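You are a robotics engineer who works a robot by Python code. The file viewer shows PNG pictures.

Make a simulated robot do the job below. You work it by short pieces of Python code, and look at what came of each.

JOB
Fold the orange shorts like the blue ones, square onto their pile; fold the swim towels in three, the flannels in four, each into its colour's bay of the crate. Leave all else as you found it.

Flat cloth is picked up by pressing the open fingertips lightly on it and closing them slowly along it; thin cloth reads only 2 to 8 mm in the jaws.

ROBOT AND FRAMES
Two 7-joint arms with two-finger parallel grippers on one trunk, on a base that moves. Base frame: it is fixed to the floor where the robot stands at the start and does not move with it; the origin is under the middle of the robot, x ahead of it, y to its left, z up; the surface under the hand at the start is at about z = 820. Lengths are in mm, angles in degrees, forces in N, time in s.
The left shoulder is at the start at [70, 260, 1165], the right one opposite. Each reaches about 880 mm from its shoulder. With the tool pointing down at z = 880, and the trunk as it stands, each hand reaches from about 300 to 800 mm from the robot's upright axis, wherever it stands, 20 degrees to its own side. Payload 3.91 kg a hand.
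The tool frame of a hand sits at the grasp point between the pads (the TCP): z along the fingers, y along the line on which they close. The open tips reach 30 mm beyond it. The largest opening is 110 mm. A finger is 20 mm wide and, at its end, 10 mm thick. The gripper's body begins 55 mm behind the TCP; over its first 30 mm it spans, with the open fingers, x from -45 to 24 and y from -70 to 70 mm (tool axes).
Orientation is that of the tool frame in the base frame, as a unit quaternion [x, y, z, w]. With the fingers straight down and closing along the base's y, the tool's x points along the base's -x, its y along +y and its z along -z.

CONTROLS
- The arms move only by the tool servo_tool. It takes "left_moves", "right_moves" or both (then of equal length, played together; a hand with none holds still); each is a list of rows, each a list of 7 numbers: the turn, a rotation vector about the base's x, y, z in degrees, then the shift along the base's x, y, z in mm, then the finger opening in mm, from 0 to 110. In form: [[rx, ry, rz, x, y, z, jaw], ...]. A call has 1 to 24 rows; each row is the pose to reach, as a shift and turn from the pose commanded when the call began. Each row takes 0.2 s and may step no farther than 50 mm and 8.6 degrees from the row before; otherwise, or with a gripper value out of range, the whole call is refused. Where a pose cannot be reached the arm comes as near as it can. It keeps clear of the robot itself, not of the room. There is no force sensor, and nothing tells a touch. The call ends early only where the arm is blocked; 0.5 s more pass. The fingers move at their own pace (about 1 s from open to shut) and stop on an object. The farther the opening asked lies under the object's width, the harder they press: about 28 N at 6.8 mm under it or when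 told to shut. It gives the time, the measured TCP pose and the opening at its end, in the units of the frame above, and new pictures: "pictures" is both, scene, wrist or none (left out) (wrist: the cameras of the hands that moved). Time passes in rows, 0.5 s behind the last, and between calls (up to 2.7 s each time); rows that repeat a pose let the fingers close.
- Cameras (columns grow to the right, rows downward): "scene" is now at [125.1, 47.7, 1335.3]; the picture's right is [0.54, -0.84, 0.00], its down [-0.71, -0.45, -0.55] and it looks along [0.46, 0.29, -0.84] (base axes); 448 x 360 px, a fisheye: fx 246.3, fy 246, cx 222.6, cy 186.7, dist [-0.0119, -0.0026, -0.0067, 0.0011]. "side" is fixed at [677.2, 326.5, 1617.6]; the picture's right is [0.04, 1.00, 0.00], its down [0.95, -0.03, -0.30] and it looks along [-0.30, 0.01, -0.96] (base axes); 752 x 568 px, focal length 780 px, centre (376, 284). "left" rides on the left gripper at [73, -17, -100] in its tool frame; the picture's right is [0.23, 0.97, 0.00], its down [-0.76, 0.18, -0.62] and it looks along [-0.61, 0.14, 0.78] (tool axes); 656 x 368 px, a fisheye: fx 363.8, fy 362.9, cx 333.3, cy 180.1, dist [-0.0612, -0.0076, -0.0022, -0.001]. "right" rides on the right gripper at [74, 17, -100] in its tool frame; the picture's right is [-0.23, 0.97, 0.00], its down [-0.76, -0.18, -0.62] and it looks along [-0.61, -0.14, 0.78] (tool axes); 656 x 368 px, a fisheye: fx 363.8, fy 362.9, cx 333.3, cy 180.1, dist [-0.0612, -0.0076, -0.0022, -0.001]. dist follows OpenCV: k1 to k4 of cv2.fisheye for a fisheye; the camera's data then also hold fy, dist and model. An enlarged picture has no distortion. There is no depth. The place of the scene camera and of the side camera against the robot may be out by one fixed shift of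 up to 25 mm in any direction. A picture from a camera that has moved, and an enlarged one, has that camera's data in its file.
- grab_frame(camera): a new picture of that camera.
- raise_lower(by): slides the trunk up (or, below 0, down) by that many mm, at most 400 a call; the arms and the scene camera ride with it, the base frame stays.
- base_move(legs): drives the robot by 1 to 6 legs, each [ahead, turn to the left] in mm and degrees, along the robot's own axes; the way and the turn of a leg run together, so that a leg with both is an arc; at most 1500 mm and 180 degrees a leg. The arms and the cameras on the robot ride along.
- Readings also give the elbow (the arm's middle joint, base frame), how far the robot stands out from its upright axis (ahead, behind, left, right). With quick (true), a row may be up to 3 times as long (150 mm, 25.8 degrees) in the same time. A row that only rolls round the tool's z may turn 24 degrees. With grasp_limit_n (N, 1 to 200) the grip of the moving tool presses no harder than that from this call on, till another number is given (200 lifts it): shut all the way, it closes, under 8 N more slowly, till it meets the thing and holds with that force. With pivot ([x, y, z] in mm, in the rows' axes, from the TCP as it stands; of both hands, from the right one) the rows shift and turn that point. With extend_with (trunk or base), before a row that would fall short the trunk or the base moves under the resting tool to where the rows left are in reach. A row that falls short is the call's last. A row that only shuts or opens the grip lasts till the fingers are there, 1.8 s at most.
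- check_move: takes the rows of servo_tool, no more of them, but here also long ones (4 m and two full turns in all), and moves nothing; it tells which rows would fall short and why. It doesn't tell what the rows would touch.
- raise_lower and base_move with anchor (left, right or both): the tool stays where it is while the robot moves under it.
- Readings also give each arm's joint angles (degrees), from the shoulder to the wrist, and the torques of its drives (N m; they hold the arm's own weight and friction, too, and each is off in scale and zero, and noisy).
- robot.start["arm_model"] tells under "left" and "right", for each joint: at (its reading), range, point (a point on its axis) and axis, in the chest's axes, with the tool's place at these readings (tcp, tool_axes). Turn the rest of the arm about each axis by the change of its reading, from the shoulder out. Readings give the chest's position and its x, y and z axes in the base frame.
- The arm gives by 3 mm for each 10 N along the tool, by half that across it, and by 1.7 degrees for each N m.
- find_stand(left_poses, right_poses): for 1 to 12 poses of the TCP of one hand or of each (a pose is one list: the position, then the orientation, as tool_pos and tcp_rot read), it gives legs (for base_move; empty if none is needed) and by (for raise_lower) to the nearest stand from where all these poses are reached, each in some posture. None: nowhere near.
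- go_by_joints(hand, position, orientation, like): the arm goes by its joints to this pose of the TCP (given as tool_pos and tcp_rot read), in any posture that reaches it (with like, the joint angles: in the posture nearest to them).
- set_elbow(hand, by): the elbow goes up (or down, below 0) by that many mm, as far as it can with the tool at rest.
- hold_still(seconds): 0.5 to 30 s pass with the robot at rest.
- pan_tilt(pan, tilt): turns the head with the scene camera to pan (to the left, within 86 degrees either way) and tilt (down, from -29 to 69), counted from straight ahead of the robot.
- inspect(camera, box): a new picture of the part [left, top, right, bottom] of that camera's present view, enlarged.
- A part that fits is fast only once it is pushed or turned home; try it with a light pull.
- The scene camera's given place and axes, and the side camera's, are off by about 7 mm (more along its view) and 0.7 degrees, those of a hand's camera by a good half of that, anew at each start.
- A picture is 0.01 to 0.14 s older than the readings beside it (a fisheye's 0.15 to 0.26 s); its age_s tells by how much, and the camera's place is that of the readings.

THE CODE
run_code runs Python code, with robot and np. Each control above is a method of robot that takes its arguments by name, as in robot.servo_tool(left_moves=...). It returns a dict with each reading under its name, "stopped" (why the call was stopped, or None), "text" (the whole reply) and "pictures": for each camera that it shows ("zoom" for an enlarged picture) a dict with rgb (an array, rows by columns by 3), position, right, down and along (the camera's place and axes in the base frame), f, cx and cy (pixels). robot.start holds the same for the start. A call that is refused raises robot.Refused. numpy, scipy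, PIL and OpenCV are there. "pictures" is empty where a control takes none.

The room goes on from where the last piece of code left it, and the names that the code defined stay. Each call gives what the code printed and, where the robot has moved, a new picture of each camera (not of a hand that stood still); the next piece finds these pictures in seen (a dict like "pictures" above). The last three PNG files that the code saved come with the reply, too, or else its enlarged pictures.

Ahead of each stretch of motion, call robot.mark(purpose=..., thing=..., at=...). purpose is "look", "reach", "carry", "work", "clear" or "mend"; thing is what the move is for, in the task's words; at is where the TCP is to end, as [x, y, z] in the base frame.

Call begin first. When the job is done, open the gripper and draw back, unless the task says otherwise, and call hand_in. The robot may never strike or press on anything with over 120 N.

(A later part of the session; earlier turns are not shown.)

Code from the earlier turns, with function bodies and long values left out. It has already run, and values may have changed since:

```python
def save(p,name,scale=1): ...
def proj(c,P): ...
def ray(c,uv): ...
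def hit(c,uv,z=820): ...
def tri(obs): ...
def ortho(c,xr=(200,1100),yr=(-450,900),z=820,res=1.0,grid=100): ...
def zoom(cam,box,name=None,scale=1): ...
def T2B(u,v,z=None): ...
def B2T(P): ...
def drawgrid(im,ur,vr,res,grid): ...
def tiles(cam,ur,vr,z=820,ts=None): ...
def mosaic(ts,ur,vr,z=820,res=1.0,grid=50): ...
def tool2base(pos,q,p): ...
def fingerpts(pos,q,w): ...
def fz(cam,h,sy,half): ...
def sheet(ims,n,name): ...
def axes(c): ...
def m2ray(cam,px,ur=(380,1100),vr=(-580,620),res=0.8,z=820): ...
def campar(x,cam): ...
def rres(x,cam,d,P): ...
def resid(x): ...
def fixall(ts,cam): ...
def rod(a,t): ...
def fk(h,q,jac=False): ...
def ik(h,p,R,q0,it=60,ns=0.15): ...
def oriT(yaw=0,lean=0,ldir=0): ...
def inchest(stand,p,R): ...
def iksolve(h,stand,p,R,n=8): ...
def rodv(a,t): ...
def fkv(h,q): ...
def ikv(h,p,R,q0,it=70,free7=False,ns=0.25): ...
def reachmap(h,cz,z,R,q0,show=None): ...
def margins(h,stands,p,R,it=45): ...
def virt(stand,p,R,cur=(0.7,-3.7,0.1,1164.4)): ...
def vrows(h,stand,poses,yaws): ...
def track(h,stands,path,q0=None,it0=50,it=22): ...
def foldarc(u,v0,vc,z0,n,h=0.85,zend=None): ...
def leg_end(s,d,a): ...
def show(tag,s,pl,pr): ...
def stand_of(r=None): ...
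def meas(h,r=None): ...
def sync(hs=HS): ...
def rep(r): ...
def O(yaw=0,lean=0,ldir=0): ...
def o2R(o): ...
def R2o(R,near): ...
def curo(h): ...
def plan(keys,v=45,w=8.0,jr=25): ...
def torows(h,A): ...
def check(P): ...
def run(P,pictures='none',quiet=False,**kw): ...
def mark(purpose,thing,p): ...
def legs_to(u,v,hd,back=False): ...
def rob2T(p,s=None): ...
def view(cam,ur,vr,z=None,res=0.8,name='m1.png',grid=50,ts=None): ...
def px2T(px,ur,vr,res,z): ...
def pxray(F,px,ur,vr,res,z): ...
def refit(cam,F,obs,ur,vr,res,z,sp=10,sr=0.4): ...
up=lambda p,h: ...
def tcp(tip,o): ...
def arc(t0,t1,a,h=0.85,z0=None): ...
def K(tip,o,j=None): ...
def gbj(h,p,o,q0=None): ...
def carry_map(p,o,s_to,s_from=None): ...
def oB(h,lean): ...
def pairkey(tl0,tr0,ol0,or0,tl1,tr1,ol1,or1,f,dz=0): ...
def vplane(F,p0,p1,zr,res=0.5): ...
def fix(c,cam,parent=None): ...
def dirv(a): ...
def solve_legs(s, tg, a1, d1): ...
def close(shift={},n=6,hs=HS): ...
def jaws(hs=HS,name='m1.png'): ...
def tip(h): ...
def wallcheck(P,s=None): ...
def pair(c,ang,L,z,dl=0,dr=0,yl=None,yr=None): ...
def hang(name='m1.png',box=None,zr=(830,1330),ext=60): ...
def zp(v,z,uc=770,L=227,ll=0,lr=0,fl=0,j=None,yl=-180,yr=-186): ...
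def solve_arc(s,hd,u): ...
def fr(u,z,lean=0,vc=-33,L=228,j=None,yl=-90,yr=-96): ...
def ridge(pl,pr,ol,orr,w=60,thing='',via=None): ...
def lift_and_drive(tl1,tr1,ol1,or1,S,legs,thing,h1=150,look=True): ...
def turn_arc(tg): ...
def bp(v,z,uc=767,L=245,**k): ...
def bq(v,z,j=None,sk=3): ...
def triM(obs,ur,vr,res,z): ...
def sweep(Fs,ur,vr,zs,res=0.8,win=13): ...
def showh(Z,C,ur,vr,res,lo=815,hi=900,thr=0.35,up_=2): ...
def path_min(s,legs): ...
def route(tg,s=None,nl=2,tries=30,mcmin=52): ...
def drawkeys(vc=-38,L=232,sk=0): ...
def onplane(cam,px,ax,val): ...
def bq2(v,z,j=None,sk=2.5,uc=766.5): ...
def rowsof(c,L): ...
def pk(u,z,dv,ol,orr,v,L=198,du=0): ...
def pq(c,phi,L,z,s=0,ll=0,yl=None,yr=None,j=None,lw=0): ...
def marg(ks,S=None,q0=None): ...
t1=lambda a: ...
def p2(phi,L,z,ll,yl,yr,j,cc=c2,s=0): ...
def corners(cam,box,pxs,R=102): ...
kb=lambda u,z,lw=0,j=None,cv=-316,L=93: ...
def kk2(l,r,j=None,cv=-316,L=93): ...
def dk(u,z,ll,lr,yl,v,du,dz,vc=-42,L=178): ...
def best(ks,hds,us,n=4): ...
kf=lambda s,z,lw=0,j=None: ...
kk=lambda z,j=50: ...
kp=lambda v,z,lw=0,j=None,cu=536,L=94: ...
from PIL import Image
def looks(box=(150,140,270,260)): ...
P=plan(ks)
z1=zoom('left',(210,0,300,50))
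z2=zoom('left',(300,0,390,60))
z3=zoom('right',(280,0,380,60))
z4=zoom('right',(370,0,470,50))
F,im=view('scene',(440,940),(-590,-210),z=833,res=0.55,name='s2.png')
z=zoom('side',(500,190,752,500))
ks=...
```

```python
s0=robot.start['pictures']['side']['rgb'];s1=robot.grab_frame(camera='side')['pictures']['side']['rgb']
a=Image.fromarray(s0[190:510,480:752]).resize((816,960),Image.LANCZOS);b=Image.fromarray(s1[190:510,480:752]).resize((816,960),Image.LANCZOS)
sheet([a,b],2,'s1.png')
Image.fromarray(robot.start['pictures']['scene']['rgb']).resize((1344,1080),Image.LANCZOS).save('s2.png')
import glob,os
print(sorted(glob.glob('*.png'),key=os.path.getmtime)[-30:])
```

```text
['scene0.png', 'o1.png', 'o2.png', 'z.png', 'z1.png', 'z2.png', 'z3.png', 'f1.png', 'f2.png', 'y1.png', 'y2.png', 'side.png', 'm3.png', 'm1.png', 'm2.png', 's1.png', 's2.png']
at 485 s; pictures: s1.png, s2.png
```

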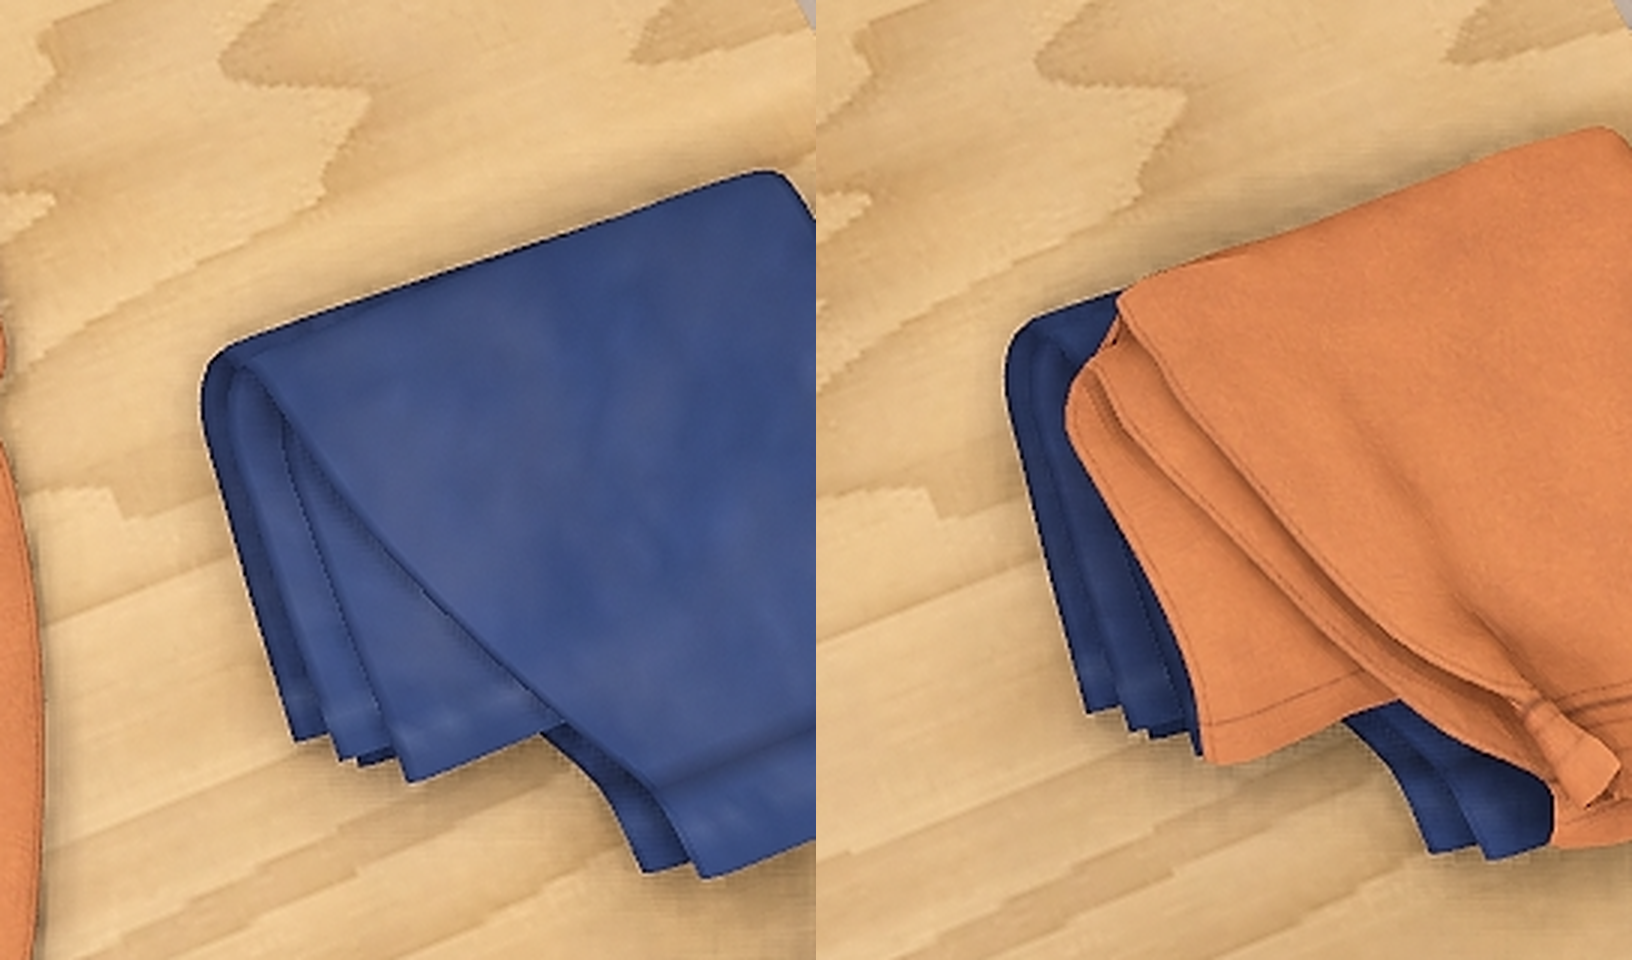

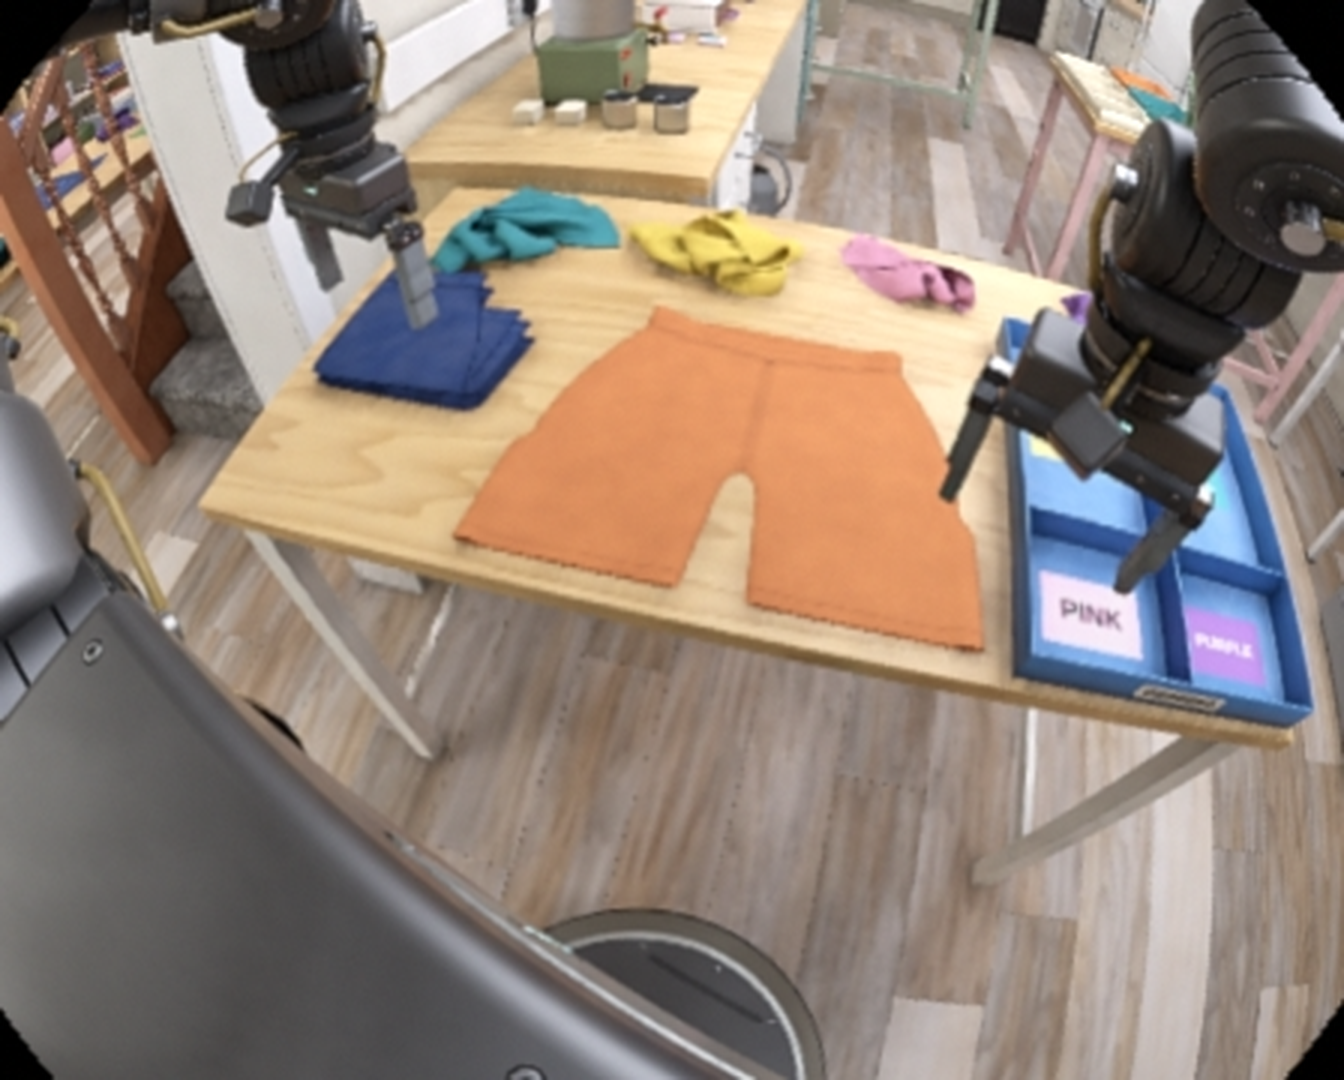

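```python
yl,yr=-195,-340
ks=[dict(left=K(np.array([575,-455,1030.]),O((yl-180)/2,4,180),60),right=K(np.array([420,-515,1030.]),O((yr-360)/2,4,0),60),v=40),
    dict(left=K(np.array([535,-370,1070.]),O(yl),80),right=K(np.array([365,-520,1070.]),O(yr),80),v=40)]
P=plan(ks)
if check(P):
    mark('clear','purple flannel',(535,-370,1100))
    r=run(P)
    F,im=view('scene',(440,940),(-590,-210),z=833,res=0.55,name='s2.png')
```

```text
check(5 rows): every row is in reach
t 486.5 stand [ 154.5 -168.3  -45.2 1341.6]
  left [ 535.5 -368.5 1100.1] err [0.5 1.5 0.1] ang 0.3 w 79.9 q [ 108   18 -109  126  -69    6   47]
  right [ 364.7 -518.3 1100.7] err [-0.3  1.7  0.7] ang 0.1 w 80.7 q [ 107   14 -106  126  -71    6  136]
at 487 s; pictures: scene, right, left, side, s2.png
```

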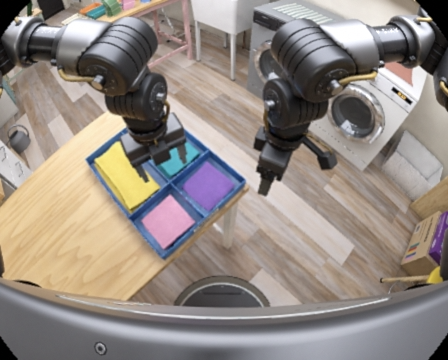

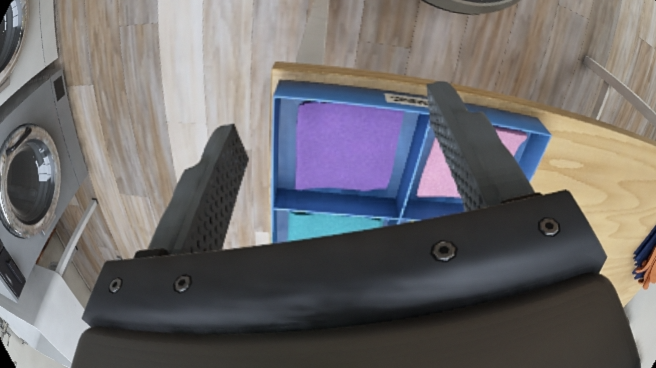

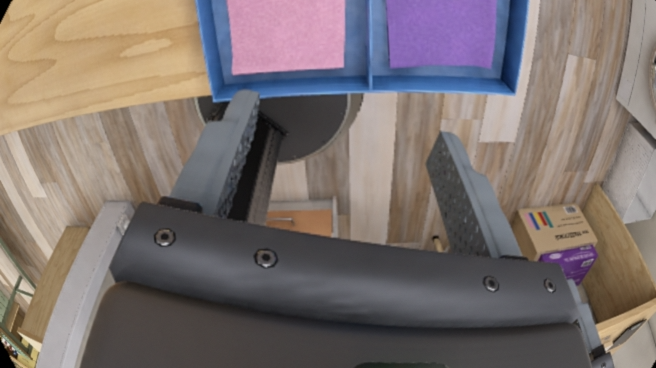

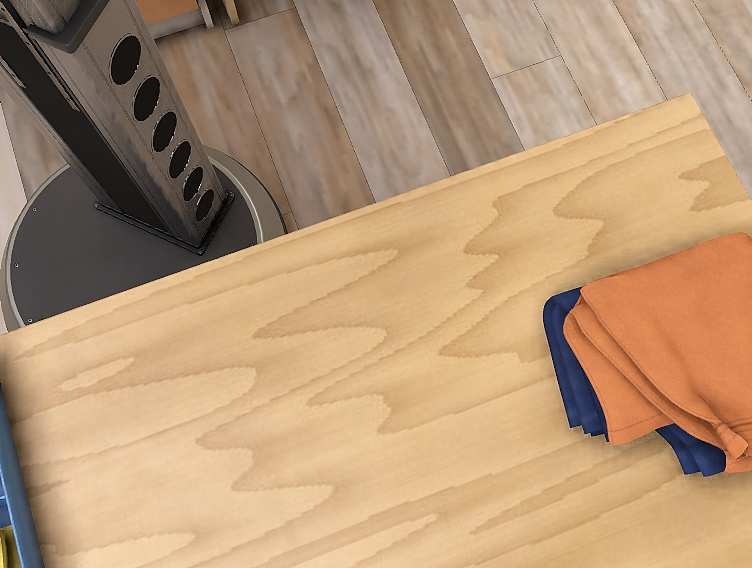

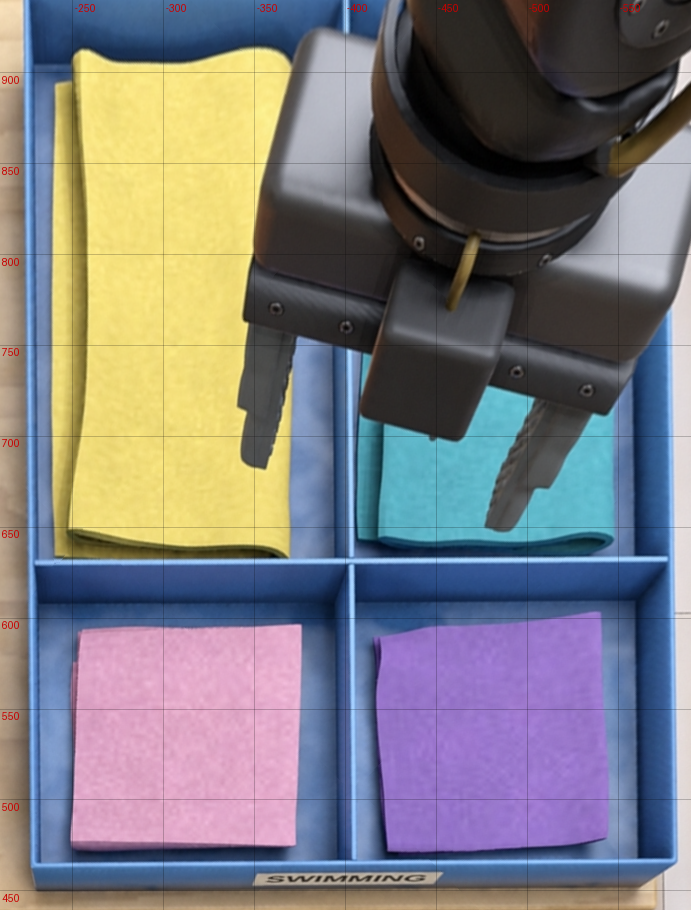

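Request:
hand_in()

```text
Handed in.
```

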